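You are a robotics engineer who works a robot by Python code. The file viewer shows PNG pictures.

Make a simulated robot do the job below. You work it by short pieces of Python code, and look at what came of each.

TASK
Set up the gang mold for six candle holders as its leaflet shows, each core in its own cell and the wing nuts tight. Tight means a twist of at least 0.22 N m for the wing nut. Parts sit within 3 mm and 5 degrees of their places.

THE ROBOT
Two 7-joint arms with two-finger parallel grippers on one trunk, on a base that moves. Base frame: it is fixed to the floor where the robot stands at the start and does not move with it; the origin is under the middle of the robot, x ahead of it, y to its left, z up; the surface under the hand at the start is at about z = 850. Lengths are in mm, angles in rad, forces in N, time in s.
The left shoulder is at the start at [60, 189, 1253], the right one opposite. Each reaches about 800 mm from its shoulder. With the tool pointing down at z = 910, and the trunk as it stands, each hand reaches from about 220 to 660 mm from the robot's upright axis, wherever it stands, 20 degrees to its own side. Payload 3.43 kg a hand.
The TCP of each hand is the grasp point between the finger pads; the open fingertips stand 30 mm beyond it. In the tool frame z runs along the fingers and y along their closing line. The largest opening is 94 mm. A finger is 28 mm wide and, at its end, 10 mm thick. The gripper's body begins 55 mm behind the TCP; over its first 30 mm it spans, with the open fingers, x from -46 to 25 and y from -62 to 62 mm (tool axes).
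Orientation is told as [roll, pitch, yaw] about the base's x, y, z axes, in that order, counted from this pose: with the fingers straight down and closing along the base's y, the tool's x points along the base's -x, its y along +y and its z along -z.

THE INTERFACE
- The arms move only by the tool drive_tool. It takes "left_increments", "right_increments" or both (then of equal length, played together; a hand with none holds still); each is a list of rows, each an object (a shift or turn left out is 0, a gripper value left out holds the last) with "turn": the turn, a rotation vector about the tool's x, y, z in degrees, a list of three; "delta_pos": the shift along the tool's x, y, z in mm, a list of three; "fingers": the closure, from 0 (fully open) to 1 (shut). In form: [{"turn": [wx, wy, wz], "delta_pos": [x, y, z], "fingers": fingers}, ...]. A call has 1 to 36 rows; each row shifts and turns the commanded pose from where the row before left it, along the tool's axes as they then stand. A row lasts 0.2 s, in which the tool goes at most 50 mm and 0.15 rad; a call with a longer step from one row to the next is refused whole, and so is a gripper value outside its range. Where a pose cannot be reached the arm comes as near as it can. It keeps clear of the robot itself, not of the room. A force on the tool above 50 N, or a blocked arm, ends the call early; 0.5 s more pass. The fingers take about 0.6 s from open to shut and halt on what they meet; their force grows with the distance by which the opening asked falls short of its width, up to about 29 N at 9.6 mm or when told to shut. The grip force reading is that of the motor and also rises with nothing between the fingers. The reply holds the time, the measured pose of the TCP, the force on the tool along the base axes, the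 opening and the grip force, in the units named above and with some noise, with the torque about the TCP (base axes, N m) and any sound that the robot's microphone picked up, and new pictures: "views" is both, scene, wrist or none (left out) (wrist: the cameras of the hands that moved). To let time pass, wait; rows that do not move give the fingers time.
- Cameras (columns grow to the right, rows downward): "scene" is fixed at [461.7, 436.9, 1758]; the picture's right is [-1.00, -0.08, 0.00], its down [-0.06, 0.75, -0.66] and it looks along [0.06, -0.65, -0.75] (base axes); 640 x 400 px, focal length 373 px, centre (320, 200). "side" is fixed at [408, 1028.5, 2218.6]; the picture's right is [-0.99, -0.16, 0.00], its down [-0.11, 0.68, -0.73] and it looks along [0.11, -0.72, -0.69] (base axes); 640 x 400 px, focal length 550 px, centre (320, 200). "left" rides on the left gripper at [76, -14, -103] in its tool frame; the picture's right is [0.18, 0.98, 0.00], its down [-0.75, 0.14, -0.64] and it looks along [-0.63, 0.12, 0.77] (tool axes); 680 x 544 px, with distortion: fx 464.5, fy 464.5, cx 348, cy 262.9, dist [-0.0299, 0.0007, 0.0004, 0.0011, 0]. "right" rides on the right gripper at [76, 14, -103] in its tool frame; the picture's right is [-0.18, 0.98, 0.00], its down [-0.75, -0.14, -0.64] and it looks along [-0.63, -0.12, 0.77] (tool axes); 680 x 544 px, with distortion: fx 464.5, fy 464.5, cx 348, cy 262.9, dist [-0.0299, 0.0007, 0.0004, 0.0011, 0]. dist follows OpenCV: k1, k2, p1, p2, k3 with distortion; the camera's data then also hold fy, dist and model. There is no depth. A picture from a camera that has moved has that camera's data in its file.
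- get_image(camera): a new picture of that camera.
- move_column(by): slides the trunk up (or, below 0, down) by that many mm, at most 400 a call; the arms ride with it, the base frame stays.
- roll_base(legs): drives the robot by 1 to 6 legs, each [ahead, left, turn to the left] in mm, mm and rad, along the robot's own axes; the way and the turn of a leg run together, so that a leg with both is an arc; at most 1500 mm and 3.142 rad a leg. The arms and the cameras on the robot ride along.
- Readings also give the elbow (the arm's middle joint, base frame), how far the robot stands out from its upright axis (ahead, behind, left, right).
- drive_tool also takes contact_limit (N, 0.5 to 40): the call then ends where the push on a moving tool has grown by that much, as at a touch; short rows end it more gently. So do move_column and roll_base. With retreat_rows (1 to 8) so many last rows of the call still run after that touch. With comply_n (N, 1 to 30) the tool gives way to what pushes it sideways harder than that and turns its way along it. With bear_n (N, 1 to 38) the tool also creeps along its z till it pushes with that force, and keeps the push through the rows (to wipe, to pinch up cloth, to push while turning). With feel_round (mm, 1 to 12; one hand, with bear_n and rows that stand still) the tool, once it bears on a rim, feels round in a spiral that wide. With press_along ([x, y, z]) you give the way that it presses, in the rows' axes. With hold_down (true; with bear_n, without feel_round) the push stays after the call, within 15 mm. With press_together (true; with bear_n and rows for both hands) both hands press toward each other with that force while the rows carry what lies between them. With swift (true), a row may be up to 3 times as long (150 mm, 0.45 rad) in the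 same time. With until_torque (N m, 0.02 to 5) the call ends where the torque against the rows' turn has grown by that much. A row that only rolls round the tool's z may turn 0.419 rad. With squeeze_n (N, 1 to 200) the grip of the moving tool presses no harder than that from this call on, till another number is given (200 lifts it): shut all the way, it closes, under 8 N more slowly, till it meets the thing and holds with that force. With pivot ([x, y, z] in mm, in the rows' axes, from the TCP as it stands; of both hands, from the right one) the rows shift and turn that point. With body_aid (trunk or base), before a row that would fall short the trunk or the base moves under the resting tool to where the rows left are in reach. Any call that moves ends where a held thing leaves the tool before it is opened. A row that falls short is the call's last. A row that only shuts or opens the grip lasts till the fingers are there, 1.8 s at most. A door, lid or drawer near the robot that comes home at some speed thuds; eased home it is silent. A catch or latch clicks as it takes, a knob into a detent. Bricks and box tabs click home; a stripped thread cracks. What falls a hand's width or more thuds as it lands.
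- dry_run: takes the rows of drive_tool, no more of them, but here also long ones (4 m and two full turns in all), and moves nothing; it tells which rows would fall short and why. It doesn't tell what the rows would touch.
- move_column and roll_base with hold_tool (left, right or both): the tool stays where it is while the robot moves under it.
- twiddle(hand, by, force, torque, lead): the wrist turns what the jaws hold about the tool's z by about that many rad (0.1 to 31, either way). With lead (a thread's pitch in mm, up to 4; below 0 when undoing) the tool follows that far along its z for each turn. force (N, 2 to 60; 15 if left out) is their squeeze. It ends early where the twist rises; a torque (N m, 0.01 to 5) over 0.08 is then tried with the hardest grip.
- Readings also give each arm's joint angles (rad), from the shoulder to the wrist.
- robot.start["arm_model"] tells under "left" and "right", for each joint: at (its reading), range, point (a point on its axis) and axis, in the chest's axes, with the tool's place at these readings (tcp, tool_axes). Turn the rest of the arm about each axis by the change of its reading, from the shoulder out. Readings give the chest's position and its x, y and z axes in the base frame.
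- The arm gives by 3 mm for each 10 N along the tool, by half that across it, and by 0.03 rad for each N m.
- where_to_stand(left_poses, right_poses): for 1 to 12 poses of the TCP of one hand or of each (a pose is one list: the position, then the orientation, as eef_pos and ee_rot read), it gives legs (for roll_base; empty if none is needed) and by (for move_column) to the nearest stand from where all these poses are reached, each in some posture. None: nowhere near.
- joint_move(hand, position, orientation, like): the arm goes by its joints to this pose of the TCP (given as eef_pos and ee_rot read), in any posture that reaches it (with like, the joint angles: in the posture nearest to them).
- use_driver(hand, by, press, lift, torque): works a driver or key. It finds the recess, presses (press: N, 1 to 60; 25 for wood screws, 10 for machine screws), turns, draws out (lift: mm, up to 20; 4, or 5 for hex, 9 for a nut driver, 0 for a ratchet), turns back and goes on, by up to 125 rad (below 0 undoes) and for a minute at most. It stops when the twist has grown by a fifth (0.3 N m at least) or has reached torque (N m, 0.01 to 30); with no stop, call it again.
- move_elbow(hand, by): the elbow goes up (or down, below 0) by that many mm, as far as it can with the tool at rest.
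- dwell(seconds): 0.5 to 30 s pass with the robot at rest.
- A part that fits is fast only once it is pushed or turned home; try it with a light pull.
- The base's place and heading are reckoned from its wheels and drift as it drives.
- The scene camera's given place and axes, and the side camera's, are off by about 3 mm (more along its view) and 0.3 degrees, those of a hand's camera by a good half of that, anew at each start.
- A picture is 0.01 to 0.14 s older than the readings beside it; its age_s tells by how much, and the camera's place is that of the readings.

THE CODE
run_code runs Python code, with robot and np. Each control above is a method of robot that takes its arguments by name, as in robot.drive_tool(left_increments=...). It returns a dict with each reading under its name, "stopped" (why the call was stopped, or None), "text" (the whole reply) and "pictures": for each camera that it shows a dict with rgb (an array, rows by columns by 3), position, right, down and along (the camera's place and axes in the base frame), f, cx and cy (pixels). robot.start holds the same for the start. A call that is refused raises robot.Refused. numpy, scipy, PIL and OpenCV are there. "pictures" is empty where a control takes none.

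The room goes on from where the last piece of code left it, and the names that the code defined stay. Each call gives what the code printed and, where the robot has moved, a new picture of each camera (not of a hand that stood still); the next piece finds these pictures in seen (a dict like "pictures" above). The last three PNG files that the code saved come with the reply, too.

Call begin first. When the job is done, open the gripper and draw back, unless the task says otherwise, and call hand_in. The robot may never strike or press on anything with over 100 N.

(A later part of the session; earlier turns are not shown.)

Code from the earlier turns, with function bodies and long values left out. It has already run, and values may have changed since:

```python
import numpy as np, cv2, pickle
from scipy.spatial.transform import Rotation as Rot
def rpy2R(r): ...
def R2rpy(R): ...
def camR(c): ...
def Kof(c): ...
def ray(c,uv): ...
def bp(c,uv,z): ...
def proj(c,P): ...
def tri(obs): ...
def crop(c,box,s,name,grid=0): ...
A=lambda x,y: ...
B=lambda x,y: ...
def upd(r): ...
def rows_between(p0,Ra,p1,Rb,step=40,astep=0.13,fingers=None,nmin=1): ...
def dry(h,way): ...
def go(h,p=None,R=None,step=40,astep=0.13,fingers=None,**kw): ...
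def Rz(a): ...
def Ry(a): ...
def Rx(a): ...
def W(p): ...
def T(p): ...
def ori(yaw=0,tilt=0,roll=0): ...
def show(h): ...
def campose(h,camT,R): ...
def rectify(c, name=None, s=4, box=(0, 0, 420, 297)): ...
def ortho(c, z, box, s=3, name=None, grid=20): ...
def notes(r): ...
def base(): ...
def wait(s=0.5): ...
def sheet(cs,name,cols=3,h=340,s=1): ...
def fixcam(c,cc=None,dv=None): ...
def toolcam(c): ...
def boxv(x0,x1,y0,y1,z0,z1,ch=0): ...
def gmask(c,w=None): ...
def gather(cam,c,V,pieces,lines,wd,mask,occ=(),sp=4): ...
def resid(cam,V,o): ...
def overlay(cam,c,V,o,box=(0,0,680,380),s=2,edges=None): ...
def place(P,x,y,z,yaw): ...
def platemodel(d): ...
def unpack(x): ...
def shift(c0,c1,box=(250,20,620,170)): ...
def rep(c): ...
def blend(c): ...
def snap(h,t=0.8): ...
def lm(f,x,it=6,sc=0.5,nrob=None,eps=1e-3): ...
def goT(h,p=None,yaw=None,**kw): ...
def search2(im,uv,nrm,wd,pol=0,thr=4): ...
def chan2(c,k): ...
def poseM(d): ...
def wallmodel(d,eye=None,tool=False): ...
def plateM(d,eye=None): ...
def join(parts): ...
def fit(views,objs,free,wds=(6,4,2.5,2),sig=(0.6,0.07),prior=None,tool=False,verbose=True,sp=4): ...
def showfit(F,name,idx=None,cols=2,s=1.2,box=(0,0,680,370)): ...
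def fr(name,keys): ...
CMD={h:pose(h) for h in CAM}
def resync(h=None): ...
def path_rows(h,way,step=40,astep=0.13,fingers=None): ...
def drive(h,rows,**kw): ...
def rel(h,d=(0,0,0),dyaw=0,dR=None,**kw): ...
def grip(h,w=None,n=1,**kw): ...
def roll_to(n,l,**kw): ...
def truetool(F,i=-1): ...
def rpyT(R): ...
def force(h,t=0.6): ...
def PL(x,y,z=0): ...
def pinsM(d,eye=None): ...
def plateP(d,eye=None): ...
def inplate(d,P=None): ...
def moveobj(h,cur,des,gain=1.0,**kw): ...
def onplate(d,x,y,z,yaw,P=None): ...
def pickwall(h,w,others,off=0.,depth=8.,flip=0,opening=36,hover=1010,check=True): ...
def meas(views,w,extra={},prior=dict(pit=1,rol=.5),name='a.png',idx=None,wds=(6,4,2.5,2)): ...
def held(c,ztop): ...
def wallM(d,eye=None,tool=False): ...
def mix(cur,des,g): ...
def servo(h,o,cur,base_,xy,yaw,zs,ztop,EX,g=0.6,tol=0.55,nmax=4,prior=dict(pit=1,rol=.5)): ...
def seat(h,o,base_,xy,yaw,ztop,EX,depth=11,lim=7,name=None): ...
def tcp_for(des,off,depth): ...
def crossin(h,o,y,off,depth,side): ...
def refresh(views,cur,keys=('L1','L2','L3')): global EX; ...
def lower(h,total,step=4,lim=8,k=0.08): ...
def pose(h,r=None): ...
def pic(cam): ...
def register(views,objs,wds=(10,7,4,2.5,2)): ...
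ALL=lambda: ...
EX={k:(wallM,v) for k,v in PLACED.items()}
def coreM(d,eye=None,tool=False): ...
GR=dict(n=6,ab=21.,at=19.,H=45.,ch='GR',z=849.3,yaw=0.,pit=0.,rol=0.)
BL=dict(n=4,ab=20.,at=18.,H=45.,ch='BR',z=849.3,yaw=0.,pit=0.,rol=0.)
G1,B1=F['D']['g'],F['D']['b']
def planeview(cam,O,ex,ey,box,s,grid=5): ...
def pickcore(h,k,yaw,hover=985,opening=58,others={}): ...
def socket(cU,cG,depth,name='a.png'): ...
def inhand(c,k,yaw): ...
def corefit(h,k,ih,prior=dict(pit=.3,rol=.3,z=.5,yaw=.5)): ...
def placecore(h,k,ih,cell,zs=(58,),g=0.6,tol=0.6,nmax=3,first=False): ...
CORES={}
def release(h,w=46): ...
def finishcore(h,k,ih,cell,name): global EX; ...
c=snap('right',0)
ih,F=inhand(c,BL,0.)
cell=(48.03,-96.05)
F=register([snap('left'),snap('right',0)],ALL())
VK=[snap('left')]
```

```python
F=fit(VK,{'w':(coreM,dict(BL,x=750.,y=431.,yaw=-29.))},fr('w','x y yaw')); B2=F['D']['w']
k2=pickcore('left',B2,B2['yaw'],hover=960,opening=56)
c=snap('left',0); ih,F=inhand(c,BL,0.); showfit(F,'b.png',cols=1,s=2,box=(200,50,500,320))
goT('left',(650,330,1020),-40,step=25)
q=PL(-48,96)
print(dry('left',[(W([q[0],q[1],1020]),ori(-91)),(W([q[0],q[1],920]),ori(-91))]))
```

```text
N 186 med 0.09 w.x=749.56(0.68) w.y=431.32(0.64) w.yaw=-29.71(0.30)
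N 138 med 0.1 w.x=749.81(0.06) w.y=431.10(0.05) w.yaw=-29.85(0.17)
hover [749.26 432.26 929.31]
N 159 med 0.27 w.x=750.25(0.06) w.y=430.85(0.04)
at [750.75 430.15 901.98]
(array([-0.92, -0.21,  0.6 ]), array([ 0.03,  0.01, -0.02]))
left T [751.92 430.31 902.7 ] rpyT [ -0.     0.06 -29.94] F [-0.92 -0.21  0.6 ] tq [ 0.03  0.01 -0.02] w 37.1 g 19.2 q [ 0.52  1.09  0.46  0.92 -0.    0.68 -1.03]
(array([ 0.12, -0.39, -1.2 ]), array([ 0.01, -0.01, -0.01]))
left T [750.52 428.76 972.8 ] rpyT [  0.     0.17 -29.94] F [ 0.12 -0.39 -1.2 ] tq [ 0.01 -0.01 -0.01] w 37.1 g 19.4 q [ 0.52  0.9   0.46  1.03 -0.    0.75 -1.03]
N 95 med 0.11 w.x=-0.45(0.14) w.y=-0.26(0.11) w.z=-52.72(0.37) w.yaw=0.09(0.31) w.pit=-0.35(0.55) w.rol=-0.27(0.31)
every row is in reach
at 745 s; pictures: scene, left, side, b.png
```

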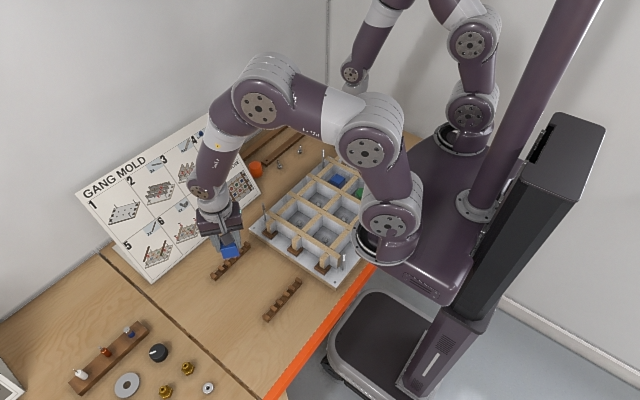

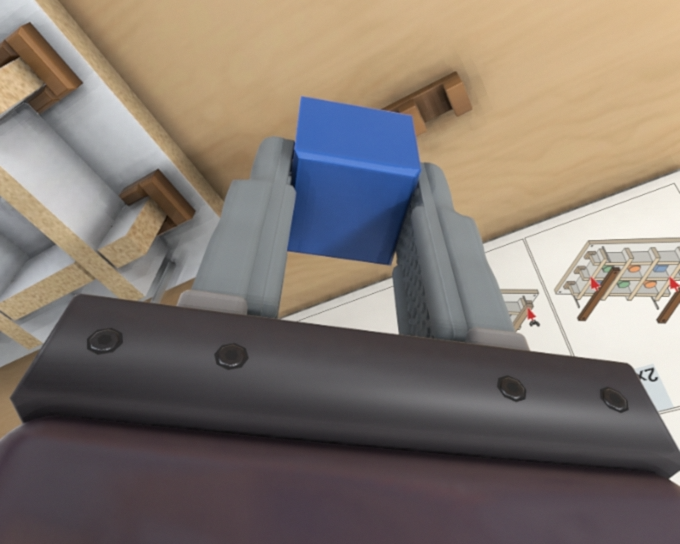

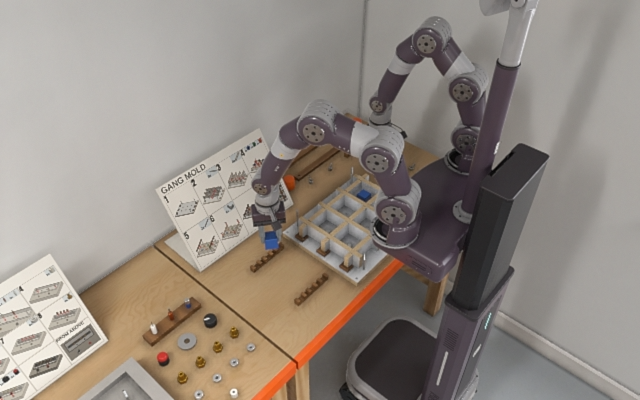

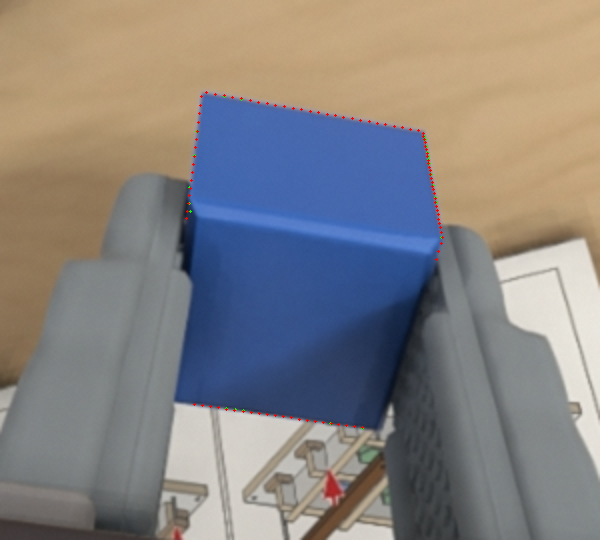

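```python
ih=dict(ih); Mi,ti=poseM(ih); e=Rot.from_matrix(Mi@Rz(90)).as_euler('xyz',degrees=True); ih.update(rol=e[0],pit=e[1],yaw=e[2])
cell=(-48.03,96.05)
cur,F,ok=placecore('left',BL,ih,cell,zs=(55,16),first=True); assert ok
showfit(F,'a.png',cols=1,s=1.5)
finishcore('left',BL,ih,cell,'b2')
grip('left',94); show('left')
```

```text
start [ 0.27 -0.79 74.22  0.1   0.   -0.09] 497 0.19
z 55 err [-0.3  -0.51 56.28  0.12  0.02 -0.12] F [-0.3   0.87  0.6 ] 465 0.23
z 16 err [-0.12  0.64 15.45  0.12  0.04 -0.04] F [ 0.38 -0.24 -0.8 ] 386 0.33
z 16 err [ 0.85  0.59 15.64  0.11  0.02 -0.03] F [-1.19 -0.73  0.3 ] 396 0.37
z 16 err [-0.43  0.12 15.81  0.12  0.05 -0.02] F [ 0.32  0.43 -1.  ] 394 0.35
start [-0.41  0.12 15.8   0.11  0.04 -0.02] 394 0.35
z 12 err [-1.14 -0.12 12.19 -0.17 -0.08  0.16] F [-0.01 -0.36 -0.4 ] 345 0.36
z 12 err [-0.22 -0.21 12.39 -0.17 -0.09  0.12] F [ 1.1   0.32 -0.1 ] 350 0.34
z 8 err [-0.08 -0.51  6.87 -0.17 -0.12  0.14] F [-0.1   0.17 -0.6 ] 341 0.36
[513.92 105.   925.2 ] [-0.02  0.22 -0.5 ] [-0.02 -0.04  0.  ]
  >> stopped in row 4 (left hand): the force on the tool changed by as much as was asked; the commanded pose now lies on the row's line, as far along as the tool got
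STOP: stopped in row 4 (left hand): the force on the tool changed by as much as was asked; the commanded pose now lies on the row's line, as far along as the tool got
[512.8  106.66 920.9 ] [ 1.3  -0.02 -1.5 ] [-0.02 -0.07  0.  ]
seated [-0.37 -0.05  0.56 -0.16 -0.17  0.12]
(array([ 0.14, -0.62,  0.6 ]), array([-0.01, -0.01, -0.02]))
left T [ 514.55  106.09 1000.5 ] rpyT [  0.34   0.46 -91.19] F [-0.51 -0.31  0.2 ] tq [ 0.01  0.01 -0.01] w 93.9 g 0.1 q [-0.38 -0.04  1.01  2.04 -0.07  0.13 -1.13]
at 775 s; pictures: scene, left, side, a.png
```

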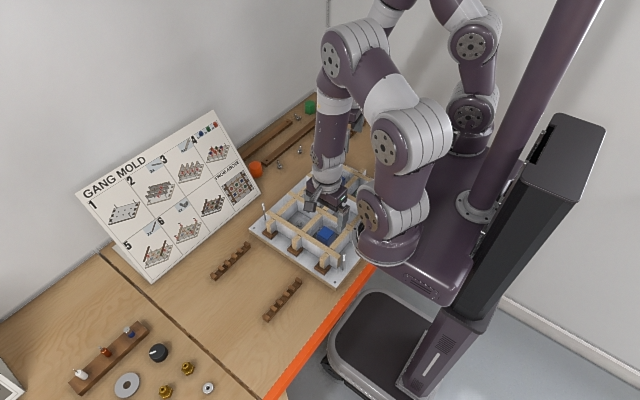

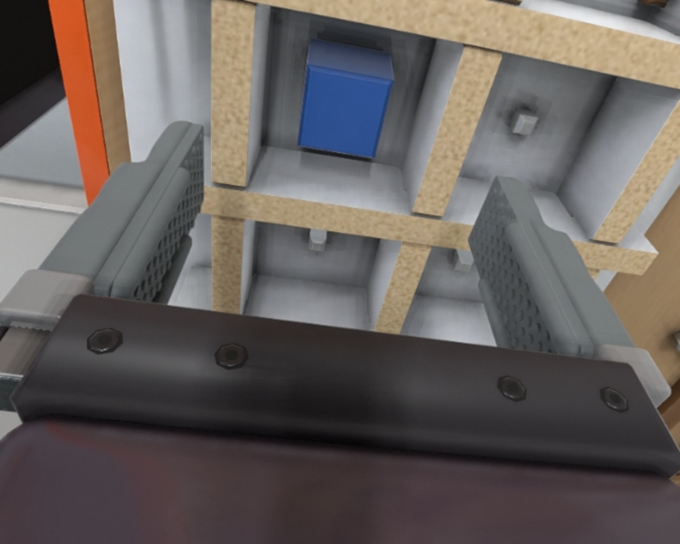

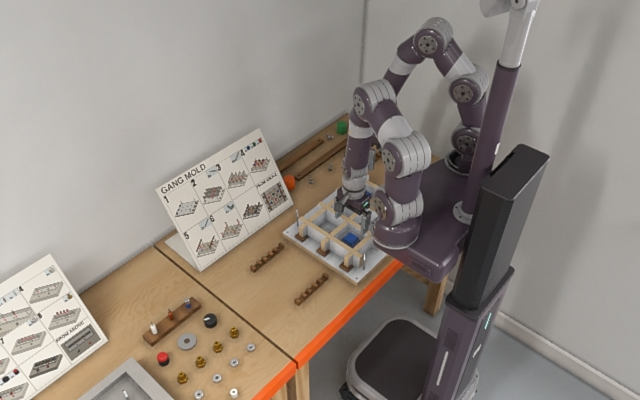

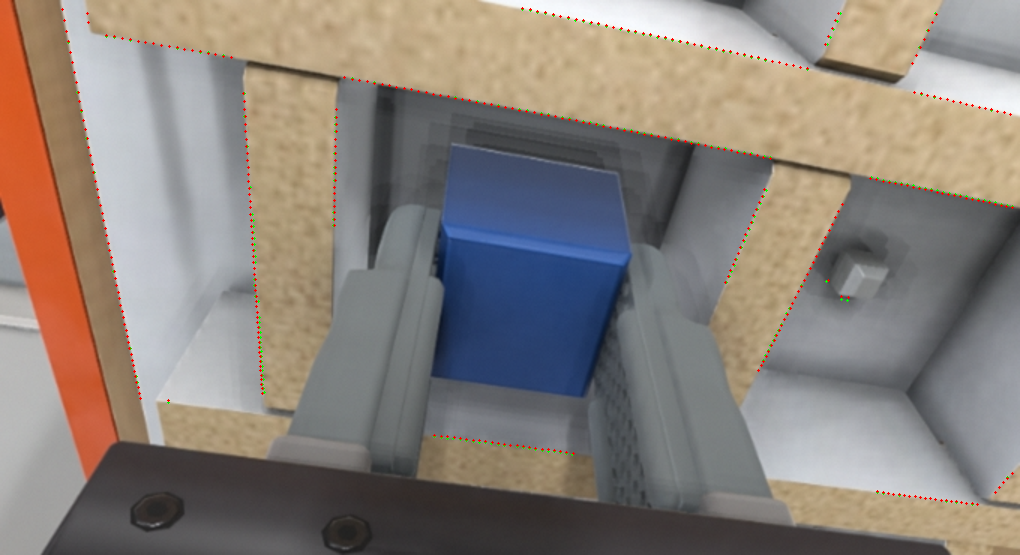

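```python
goT('left',(560,120,1030),-100)
way=[(W([580,130,1010]),ori(-150,15))]; print(dry('left',way)); drive('left',path_rows('left',way)); ca=snap('left')
way=[(W([580,230,1010]),ori(-130,15))]; print(dry('left',way)); drive('left',path_rows('left',way)); cb=snap('left')
sheet([crop(ca,(0,0,680,380),1.3,None,40),crop(cb,(0,0,680,380),1.3,None,40)],'a.png',2)
```

```text
every row is in reach
every row is in reach
at 781 s; pictures: scene, left, side, a.png
```

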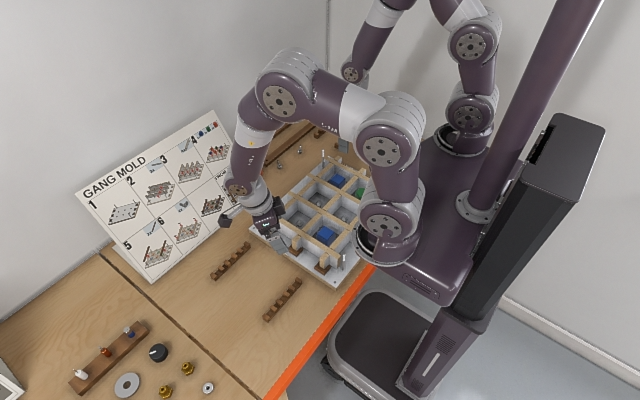

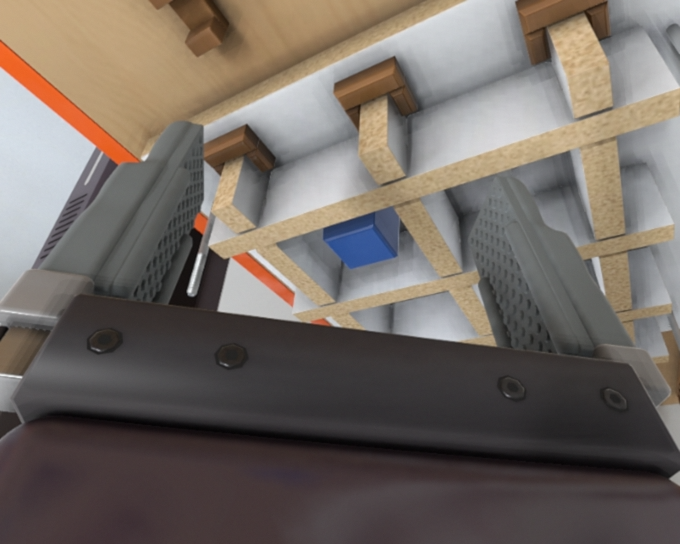

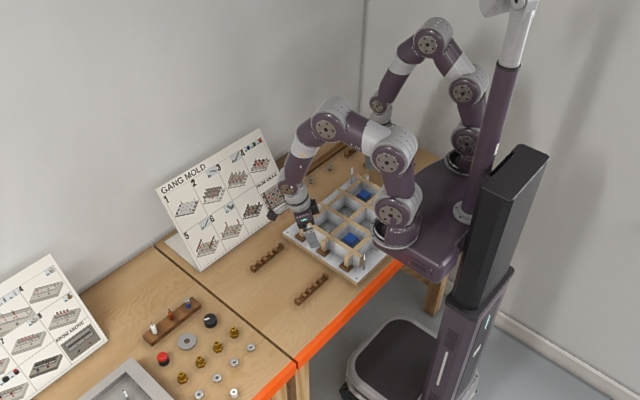

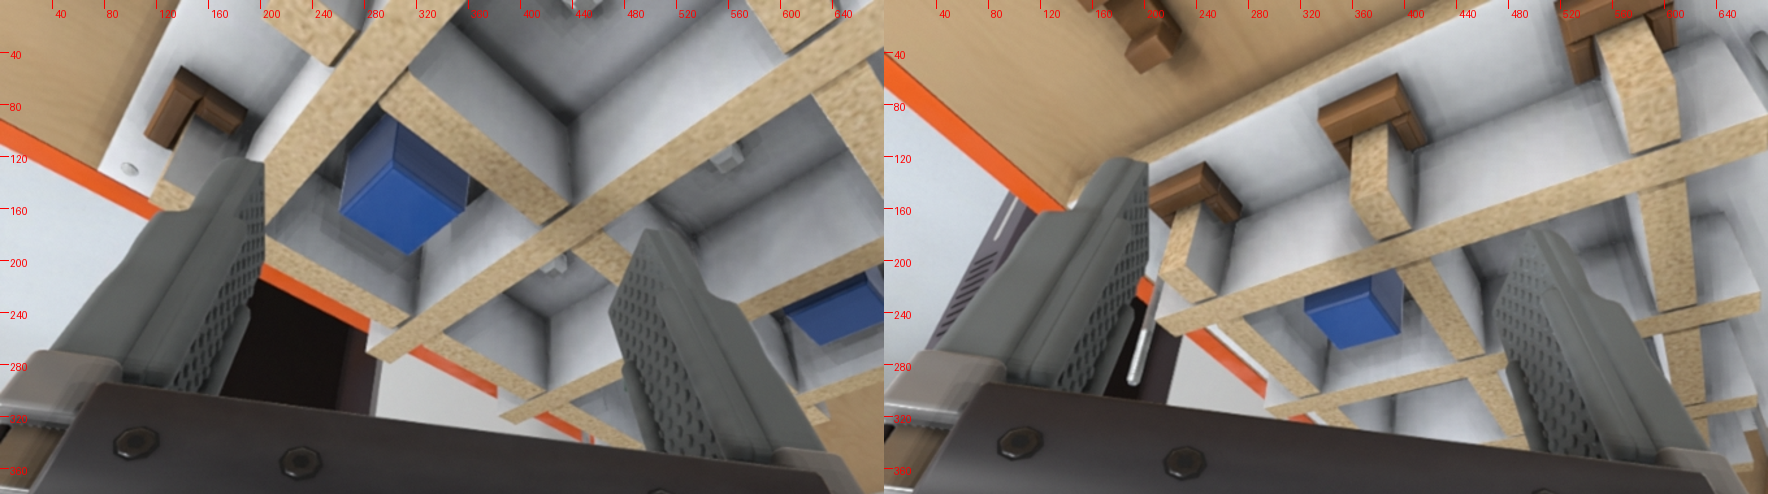

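```python
def bearing(c,uv):
    c=fixcam(c); return T(c['position'])[:2],T(ray(c,uv)[0])[:2]
def inter(a,b):
    t=np.linalg.solve(np.c_[a[1],-b[1]],b[0]-a[0]); return a[0]+t[0]*a[1]
print(inter(bearing(ca,(291,292)),bearing(cb,(223,285))))
for c,uv in ((ca,(265,285)),(ca,(291,292))):
    p,v=bearing(c,uv); print([p+v*(l-p[1])/v[1] for l in (-40,-50,-60,-80)])
for uv in [(456,365),(440,395),(424,385),(445,345)]:
    p,v=bearing(seen['side'],uv); print(uv,[p+v*(l-p[1])/v[1] for l in (50,-50)])
sheet([crop(seen['side'],(340,240,540,400),4,None,20),crop(seen['scene'],(320,240,520,400),4,None,20)],'a.png',2)
```

```text
[ 135.2  -119.07]
[array([201.53, -40.  ]), array([181.83, -50.  ]), array([162.13, -60.  ]), array([122.72, -80.  ])]
[array([268.43, -40.  ]), array([251.58, -50.  ]), array([234.73, -60.  ]), array([201.03, -80.  ])]
(456, 365) [array([92.39, 50.  ]), array([119.3, -50. ])]
(440, 395) [array([114.12,  50.  ]), array([143.12, -50.  ])]
(424, 385) [array([182.51,  50.  ]), array([218.08, -50.  ])]
(445, 345) [array([147.31,  50.  ]), array([179.5, -50. ])]
at 781 s; pictures: a.png
```

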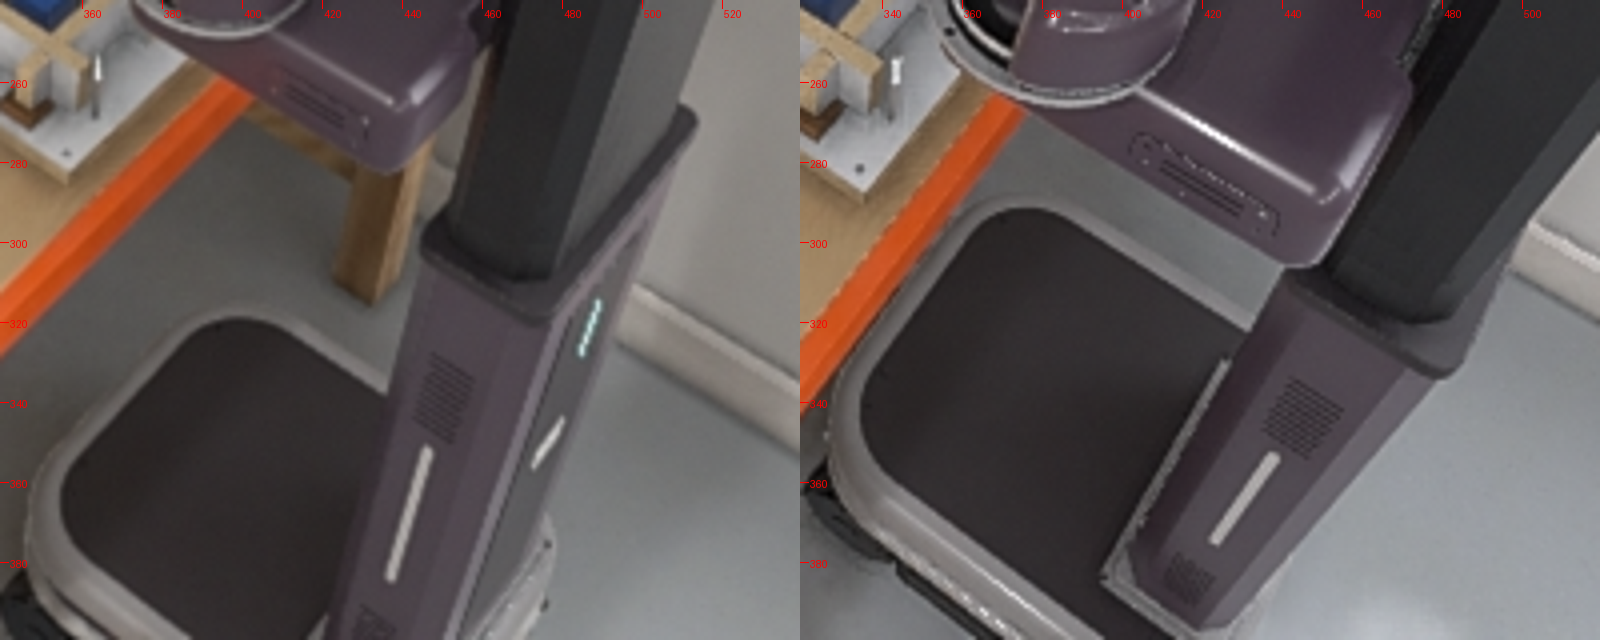

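```python
p_,_=tri([(seen['scene'],(443,306)),(seen['side'],(437,282))]); print('chest lower corner',T(p_),_)
assert p_[2]>1000
drive('left',path_rows('left',[(W([570,240,1040]),ori(-90)),(W([560,260,1050]),ori(-30))]))
goT('right',(570,-130,1060),10)
roll_to(400,0)
goT('right',(740,-150,1040),-100)
c1=snap('right'); goT('left',(720,150,1040),-110); c2=snap('left')
F=register([c1,c2],ALL()); showfit(F,'a.png')
goT('left',(720,280,1050),-60)
VB=[]
for p,y in [((850,-60,1030),0),((860,-230,1030),0),((850,-380,1020),0)]:
    goT('right',p,y); VB.append(snap('right'))
sheet(VB,'b.png',2,s=1.2)
```

```text
chest lower corner [ 161.66  214.9  1083.71] [array([ 1.3, -0.8]), array([-1. ,  0.6])]
base [395.35  -0.49  -0.51] None
register: med 0.25 N 834 yaw -0.08 shift [ 1.94 -0.61 -1.45] scatter [0.33 0.66 0.31]
at 806 s; pictures: scene, right, left, side, a.png, b.png
```

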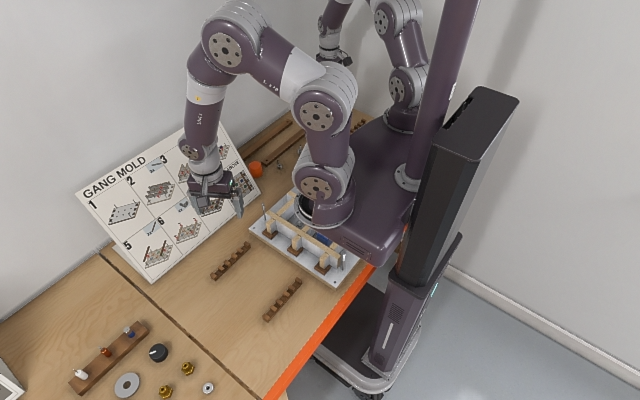

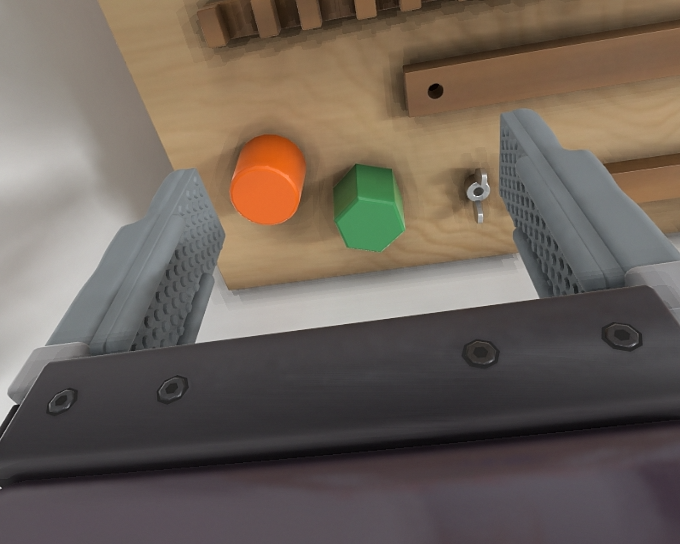

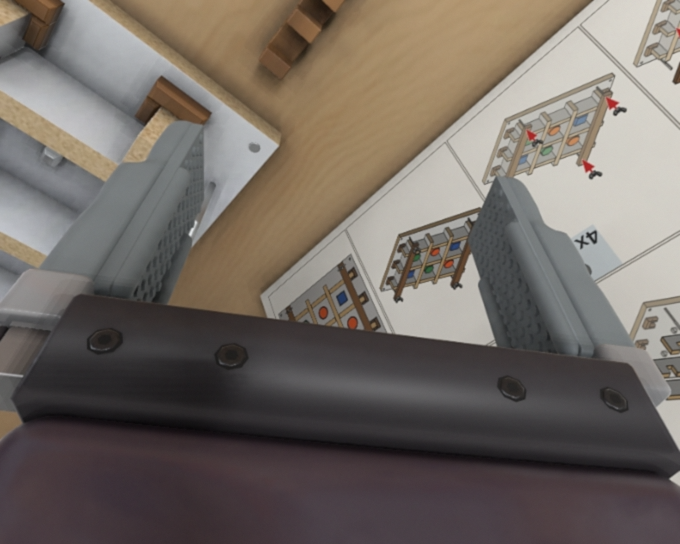

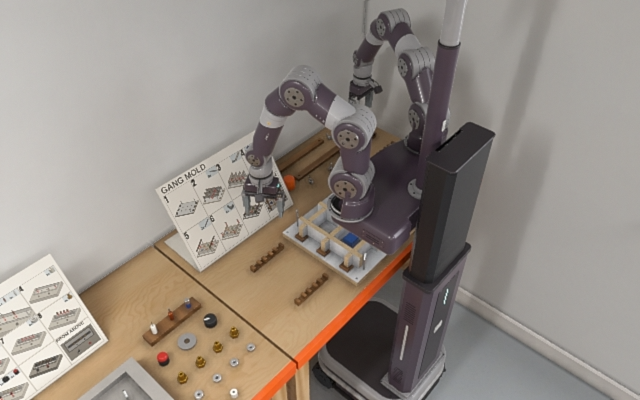

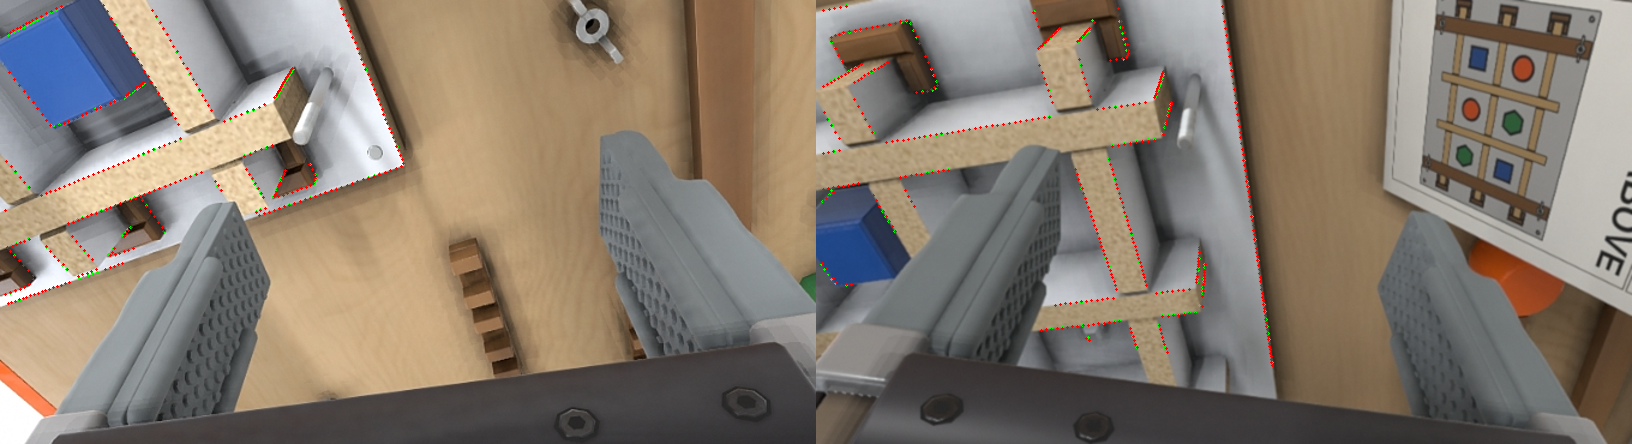

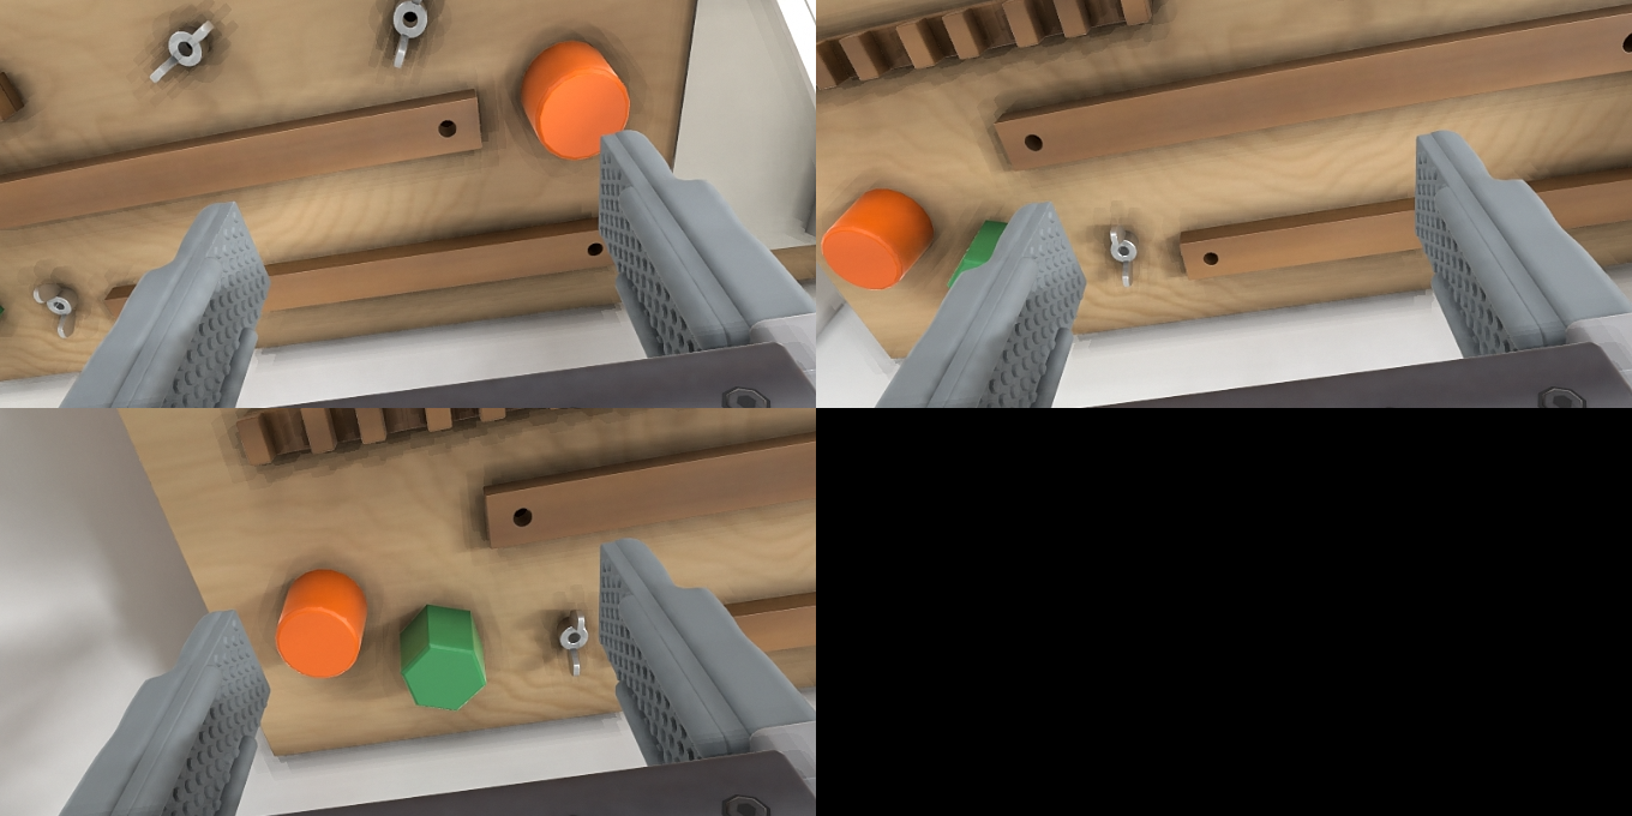

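```python
sheet([ortho(fixcam(c),865,(790,1040,-500,110),2.6) for c in VB],'a.png',1,s=0.8)
print('leaflet edge',T(bp(fixcam(VB[0]),(580,2),850)),T(bp(fixcam(VB[0]),(562,140),850)), T(bp(fixcam(c2),(473,158),850)))
print('table back',T(bp(fixcam(VB[2]),(230,290),850)),T(bp(fixcam(VB[2]),(510,255),850)))
```

```text
leaflet edge [847.09  68.47 850.  ] [929.    66.36 850.  ] [797.08  65.82 850.  ]
table back [1008.38 -505.99  850.  ] [1014.33 -285.93  850.  ]
at 806 s; pictures: a.png
```

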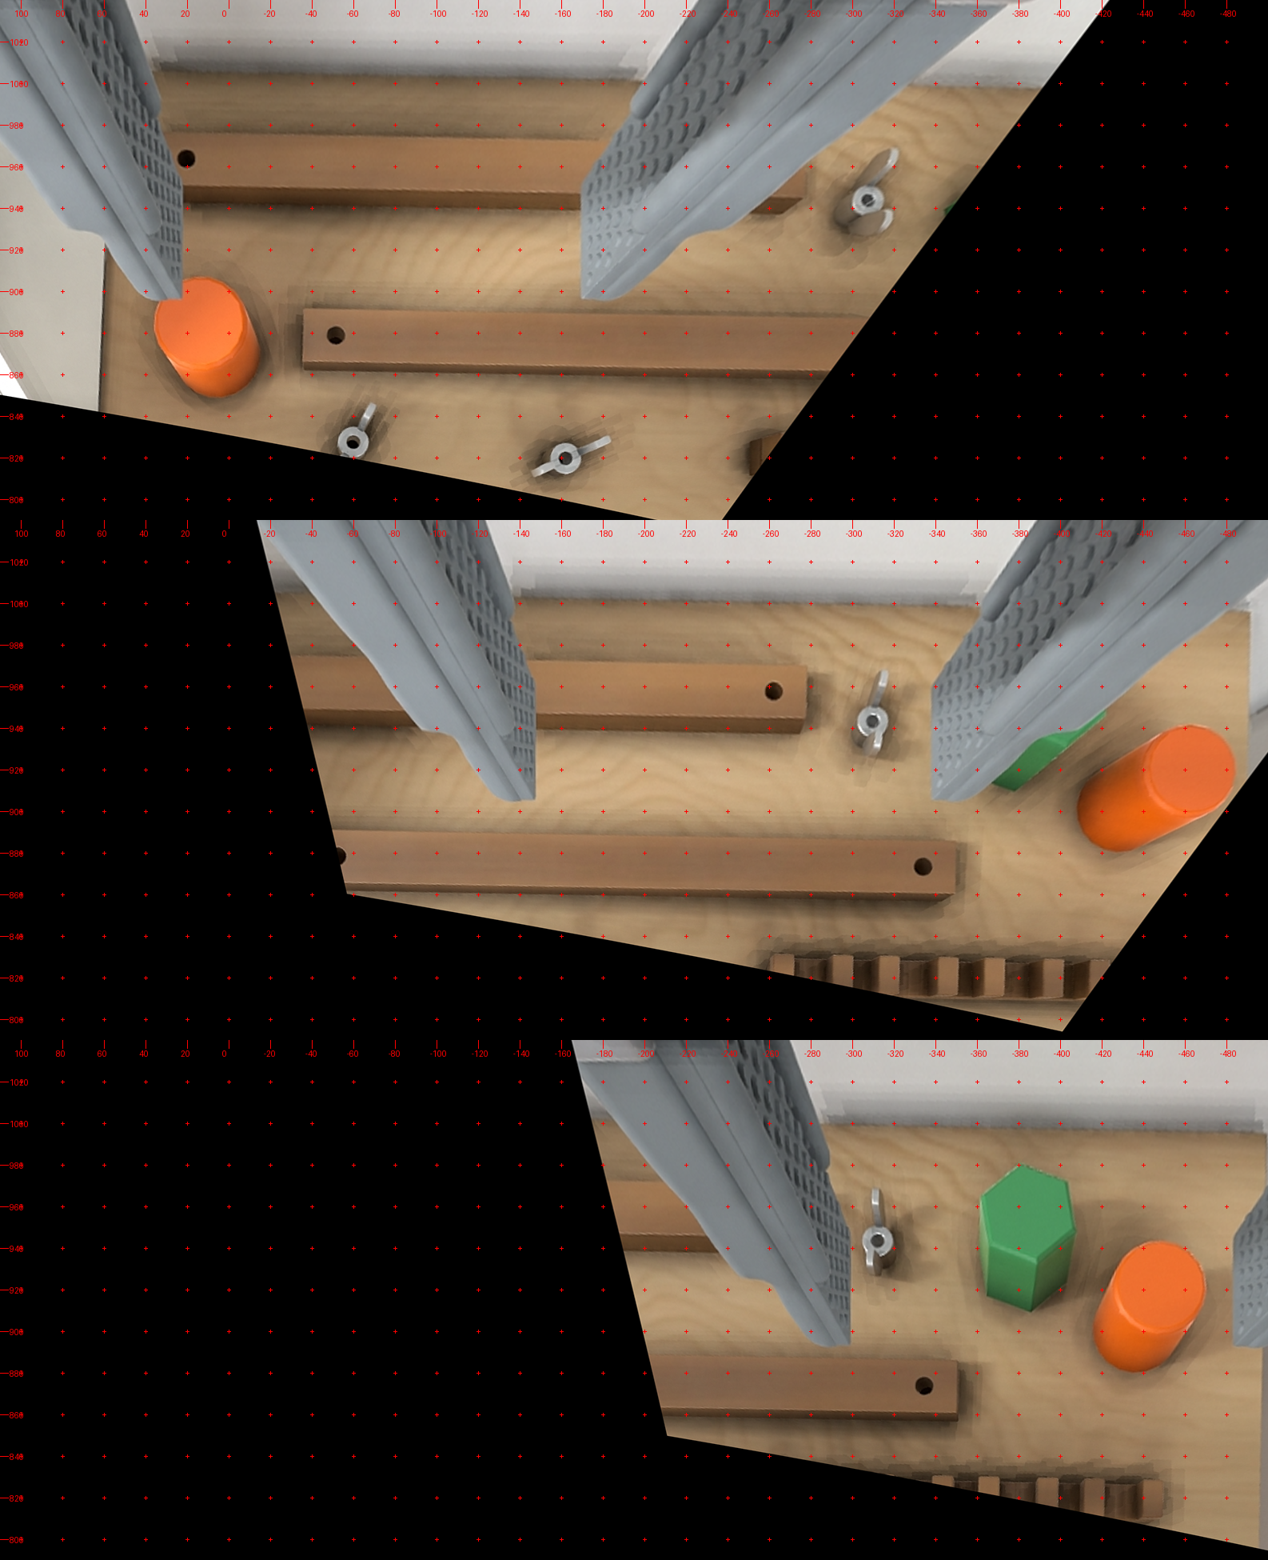

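```python
OR=dict(n=32,ab=21.5,at=20.2,H=39.3,ch='RG',z=849.3,yaw=0.,pit=0.,rol=0.)
F=fit(VB,{'g':(coreM,dict(GR,x=941.,y=-384.,yaw=36.)),'o':(coreM,dict(OR,x=911.,y=-440.)),'p':(coreM,dict(OR,x=876.,y=5.))},fr('g','x y yaw')+fr('o','x y')+fr('p','x y')+[(('o','p'),'ab'),(('o','p'),'at'),(('o','p','g'),'z')],verbose=2,wds=(9,6,4,2))
G2,O1,O2=F['D']['g'],F['D']['o'],F['D']['p']; showfit(F,'a.png')
OR.update(ab=O1['ab'],at=O1['at'])
for k in (G2,O1):
    print(dry('right',[(W([k['x'],k['y'],975]),ori(-45)),(W([k['x'],k['y'],900]),ori(-45))]))
```

```text
N 250 med 0.1 g.x=941.09(0.83) g.y=-383.65(0.76) g.yaw=39.77(0.76) o.x=908.53(0.79) o.y=-441.39(0.83) p.x=875.32(1.03) p.y=8.52(0.94) o.ab=21.73(0.14) o.at=20.46(0.12) o.z=848.54(0.99)
[[ 0.   -0.   -0.32 -0.01 -0.   -0.  ]
 [ 0.19  0.43  0.08  0.02 -0.01  0.01]
 [-0.19 -0.43  0.24 -0.02  0.01 -0.  ]]
every row is in reach
every row is in reach
at 806 s; pictures: scene, side, a.png
```

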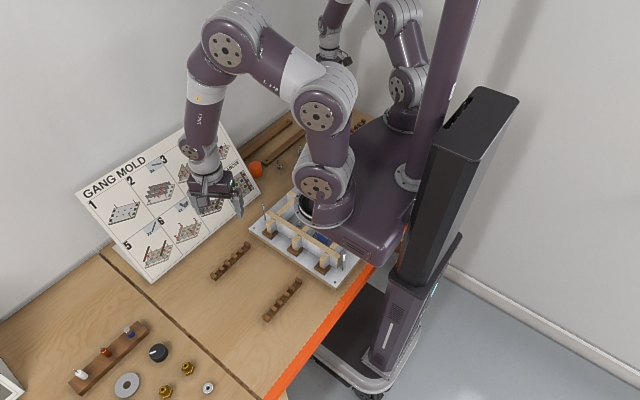

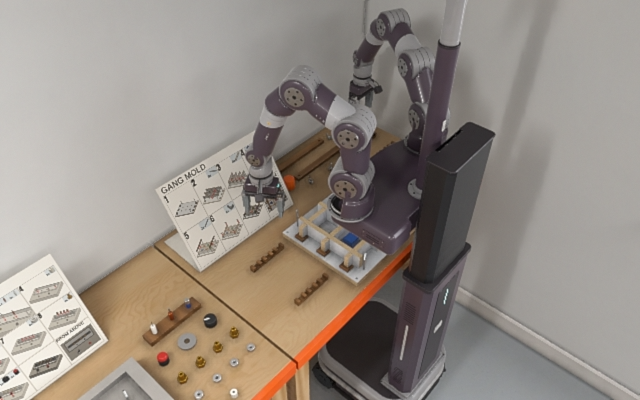

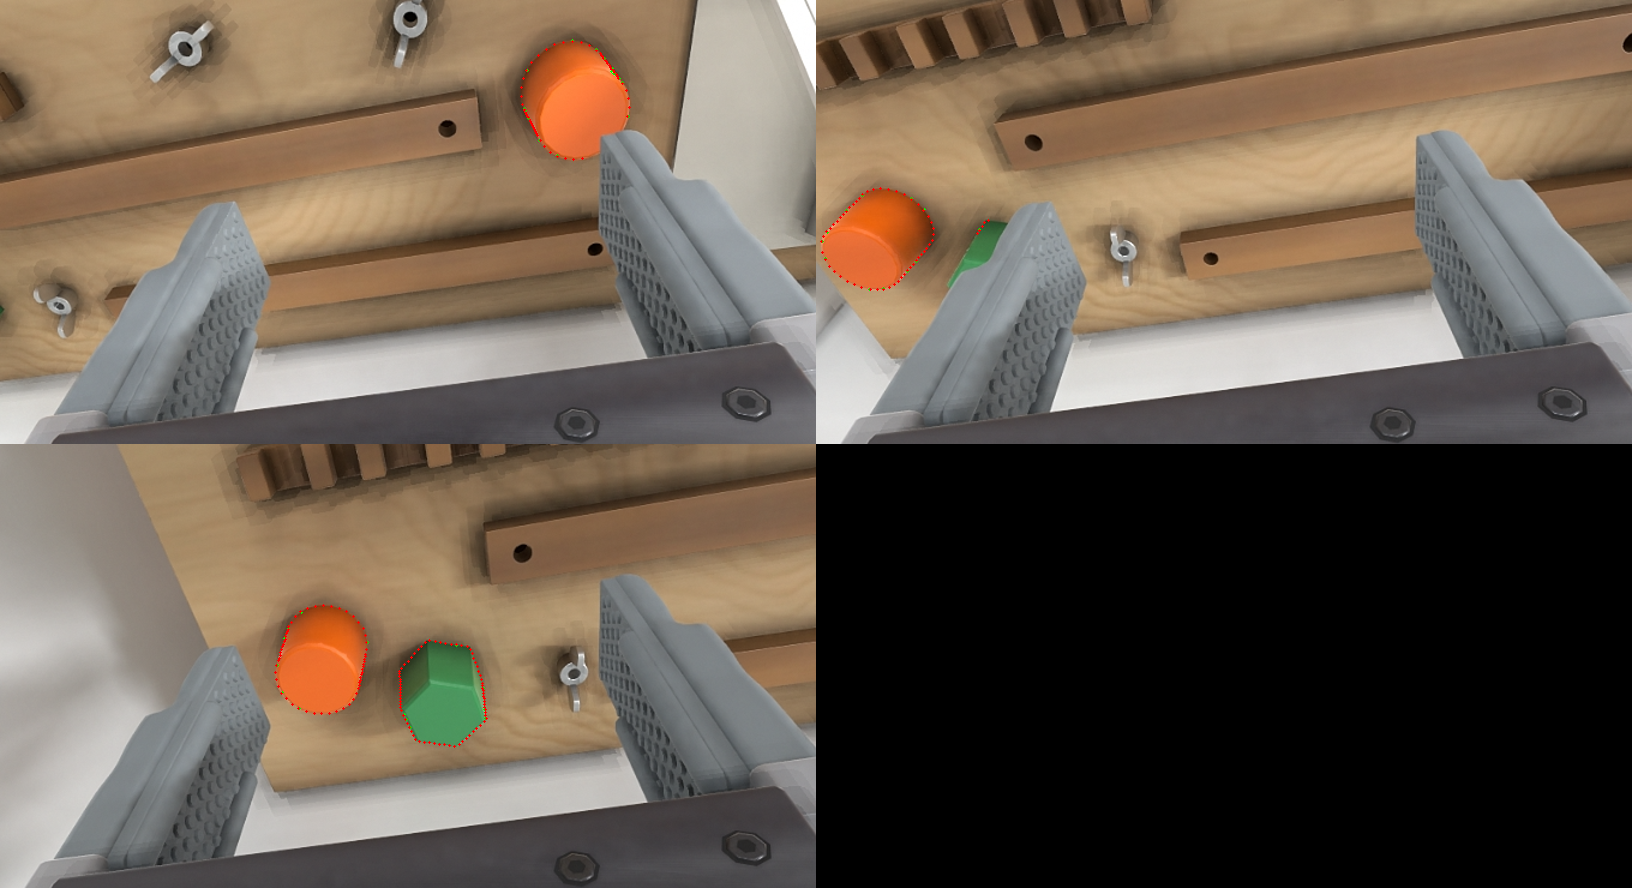

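```python
for k in (G2,O1,O2): k['z']=849.0
goT('right',(880,-420,1000),60)
k2=pickcore('right',O1,60.,hover=965,opening=60,others={'g':(coreM,G2)})
c=snap('right',0); ih,F=inhand(c,OR,0.); showfit(F,'b.png',cols=1,s=2,box=(200,50,500,320))
goT('right',(740,-300,1040),40,step=25)
goT('left',(730,200,1060),-30)
roll_to(140,0)
F=register([snap('left')],ALL()); show('left'); show('right')
```

```text
N 173 med 0.31 w.x=908.27(0.06) w.y=-441.14(0.07)
hover [ 908.01 -441.05  928.  ]
N 165 med 0.18 w.x=908.60(0.05) w.y=-441.52(0.05)
at [ 908.5  -441.1   901.83]
(array([ 0.16, -0.26,  0.4 ]), array([ 0.03,  0.02, -0.02]))
right T [ 907.91 -441.61  901.9 ] rpyT [-0.29  0.   59.99] F [ 0.16 -0.26  0.4 ] tq [ 0.03  0.02 -0.02] w 40.9 g 18.9 q [ 0.49  1.24  0.18  1.03 -0.    0.69 -1.55]
(array([-0.61, -0.72, -0.2 ]), array([-0.01,  0.02,  0.02]))
right T [ 906.37 -441.96  971.4 ] rpyT [-0.29  0.   59.99] F [-0.61 -0.72 -0.2 ] tq [-0.01  0.02  0.02] w 40.9 g 18.4 q [ 0.5   1.05  0.18  1.14 -0.    0.76 -1.56]
N 89 med 0.25 w.x=0.24(0.13) w.y=-0.12(0.10) w.z=-52.56(0.40) w.pit=0.24(0.74) w.rol=-0.40(0.44)
base [149.73   1.53  -0.51] None
register: med 0.30 N 686 yaw -0.00 shift [-5.41 -1.32 -1.29] scatter [0.   0.   0.28]
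left T [ 475.35  199.78 1059.2 ] rpyT [  0.11   0.11 -29.97] F [ 0.05 -0.09  0.5 ] tq [ 0.01 -0.03  0.05] w 93.9 g 0.0 q [ 0.06 -0.06  0.84  1.95 -0.    0.41 -0.56]
right T [ 486.23 -299.51 1038.  ] rpyT [ 0.11 -0.29 40.16] F [ 0.54 -1.08 -0.9 ] tq [-0.01 -0.02  0.03] w 40.9 g 18.5 q [ 0.36  0.32  0.46  2.05  0.02  0.31 -1.09]
at 826 s; pictures: scene, right, left, side, b.png
```

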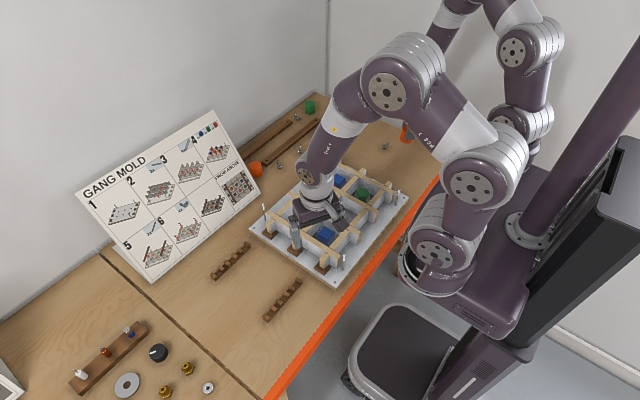

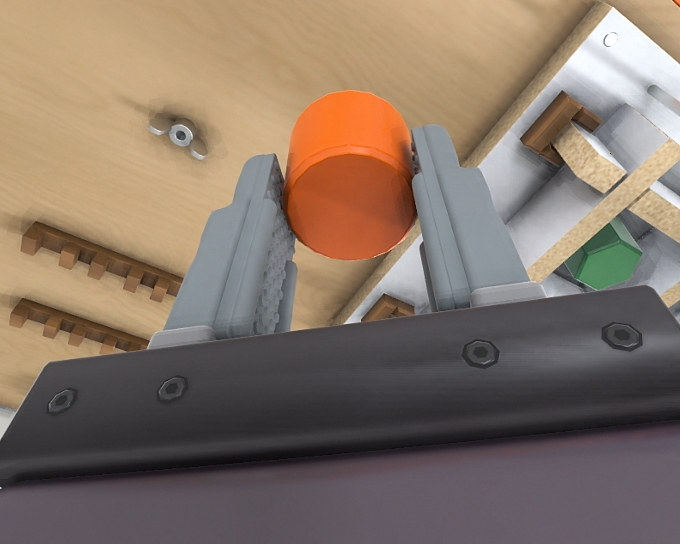

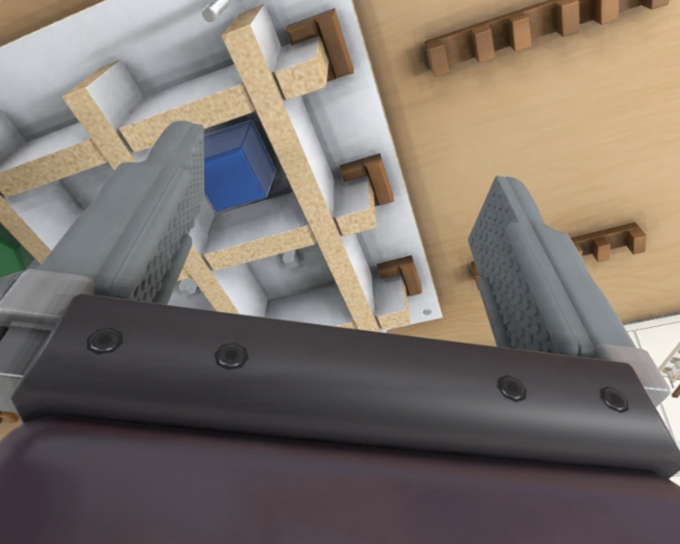

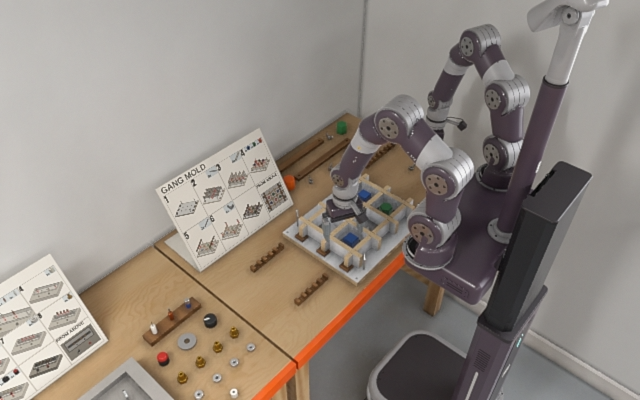

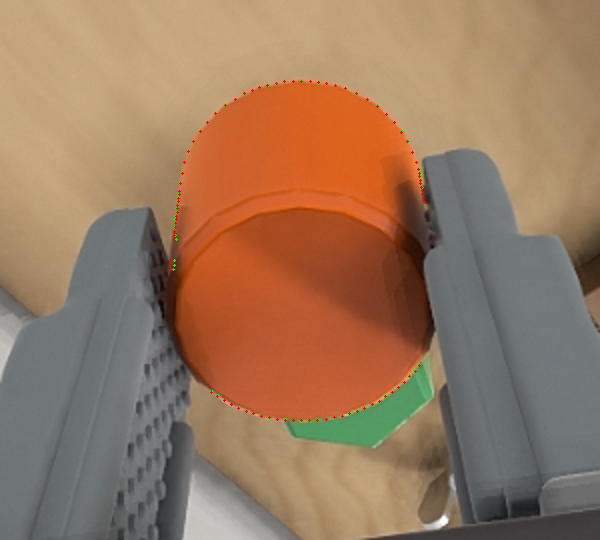

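```python
def viewsocket(k,yaw0):
    R=ori(-90,47); p=campose('left',[485,180,1052],R); way=[(W([495,200,1060]),ori(-80,20)),(p,R)]
    t=dry('left',way); assert 'every row' in t,t
    way2=[(W([485,-250,1060]),ori(60,10)),(W([480,-105,1048]),ori(90,47))]
    t=dry('right',way2); assert 'every row' in t,t
    drive('left',path_rows('left',way)); drive('right',path_rows('right',way2,step=25,astep=0.09))
    cU=snap('left'); cG=snap('right',0); ih,F=inhand(cG,k,yaw0)
    ang,x=socket(cU,cG,-ih['z'])
    drive('right',path_rows('right',[(W([485,-180,1060]),ori(60,10)),(W([500,-150,1040]),ori(30,0))],step=25,astep=0.09))
    drive('left',path_rows('left',[(W([495,200,1060]),ori(-80,20)),(W([490,300,1060]),ori(-30,0))]))
    crop(cU,(200,80,520,340),3,'b.png',20)
    return ang
ang=viewsocket(OR,0.)
```

```text
N 80 med 0.18 w.x=0.19(0.13) w.y=-0.07(0.09) w.z=-52.57(0.42) w.pit=0.33(0.78) w.rol=-0.00(0.42)
socket centre [ 1.98 -1.31] angle 26.6 side 9.83 rms 0.13
at 841 s; pictures: scene, right, left, side, a.png, b.png
```

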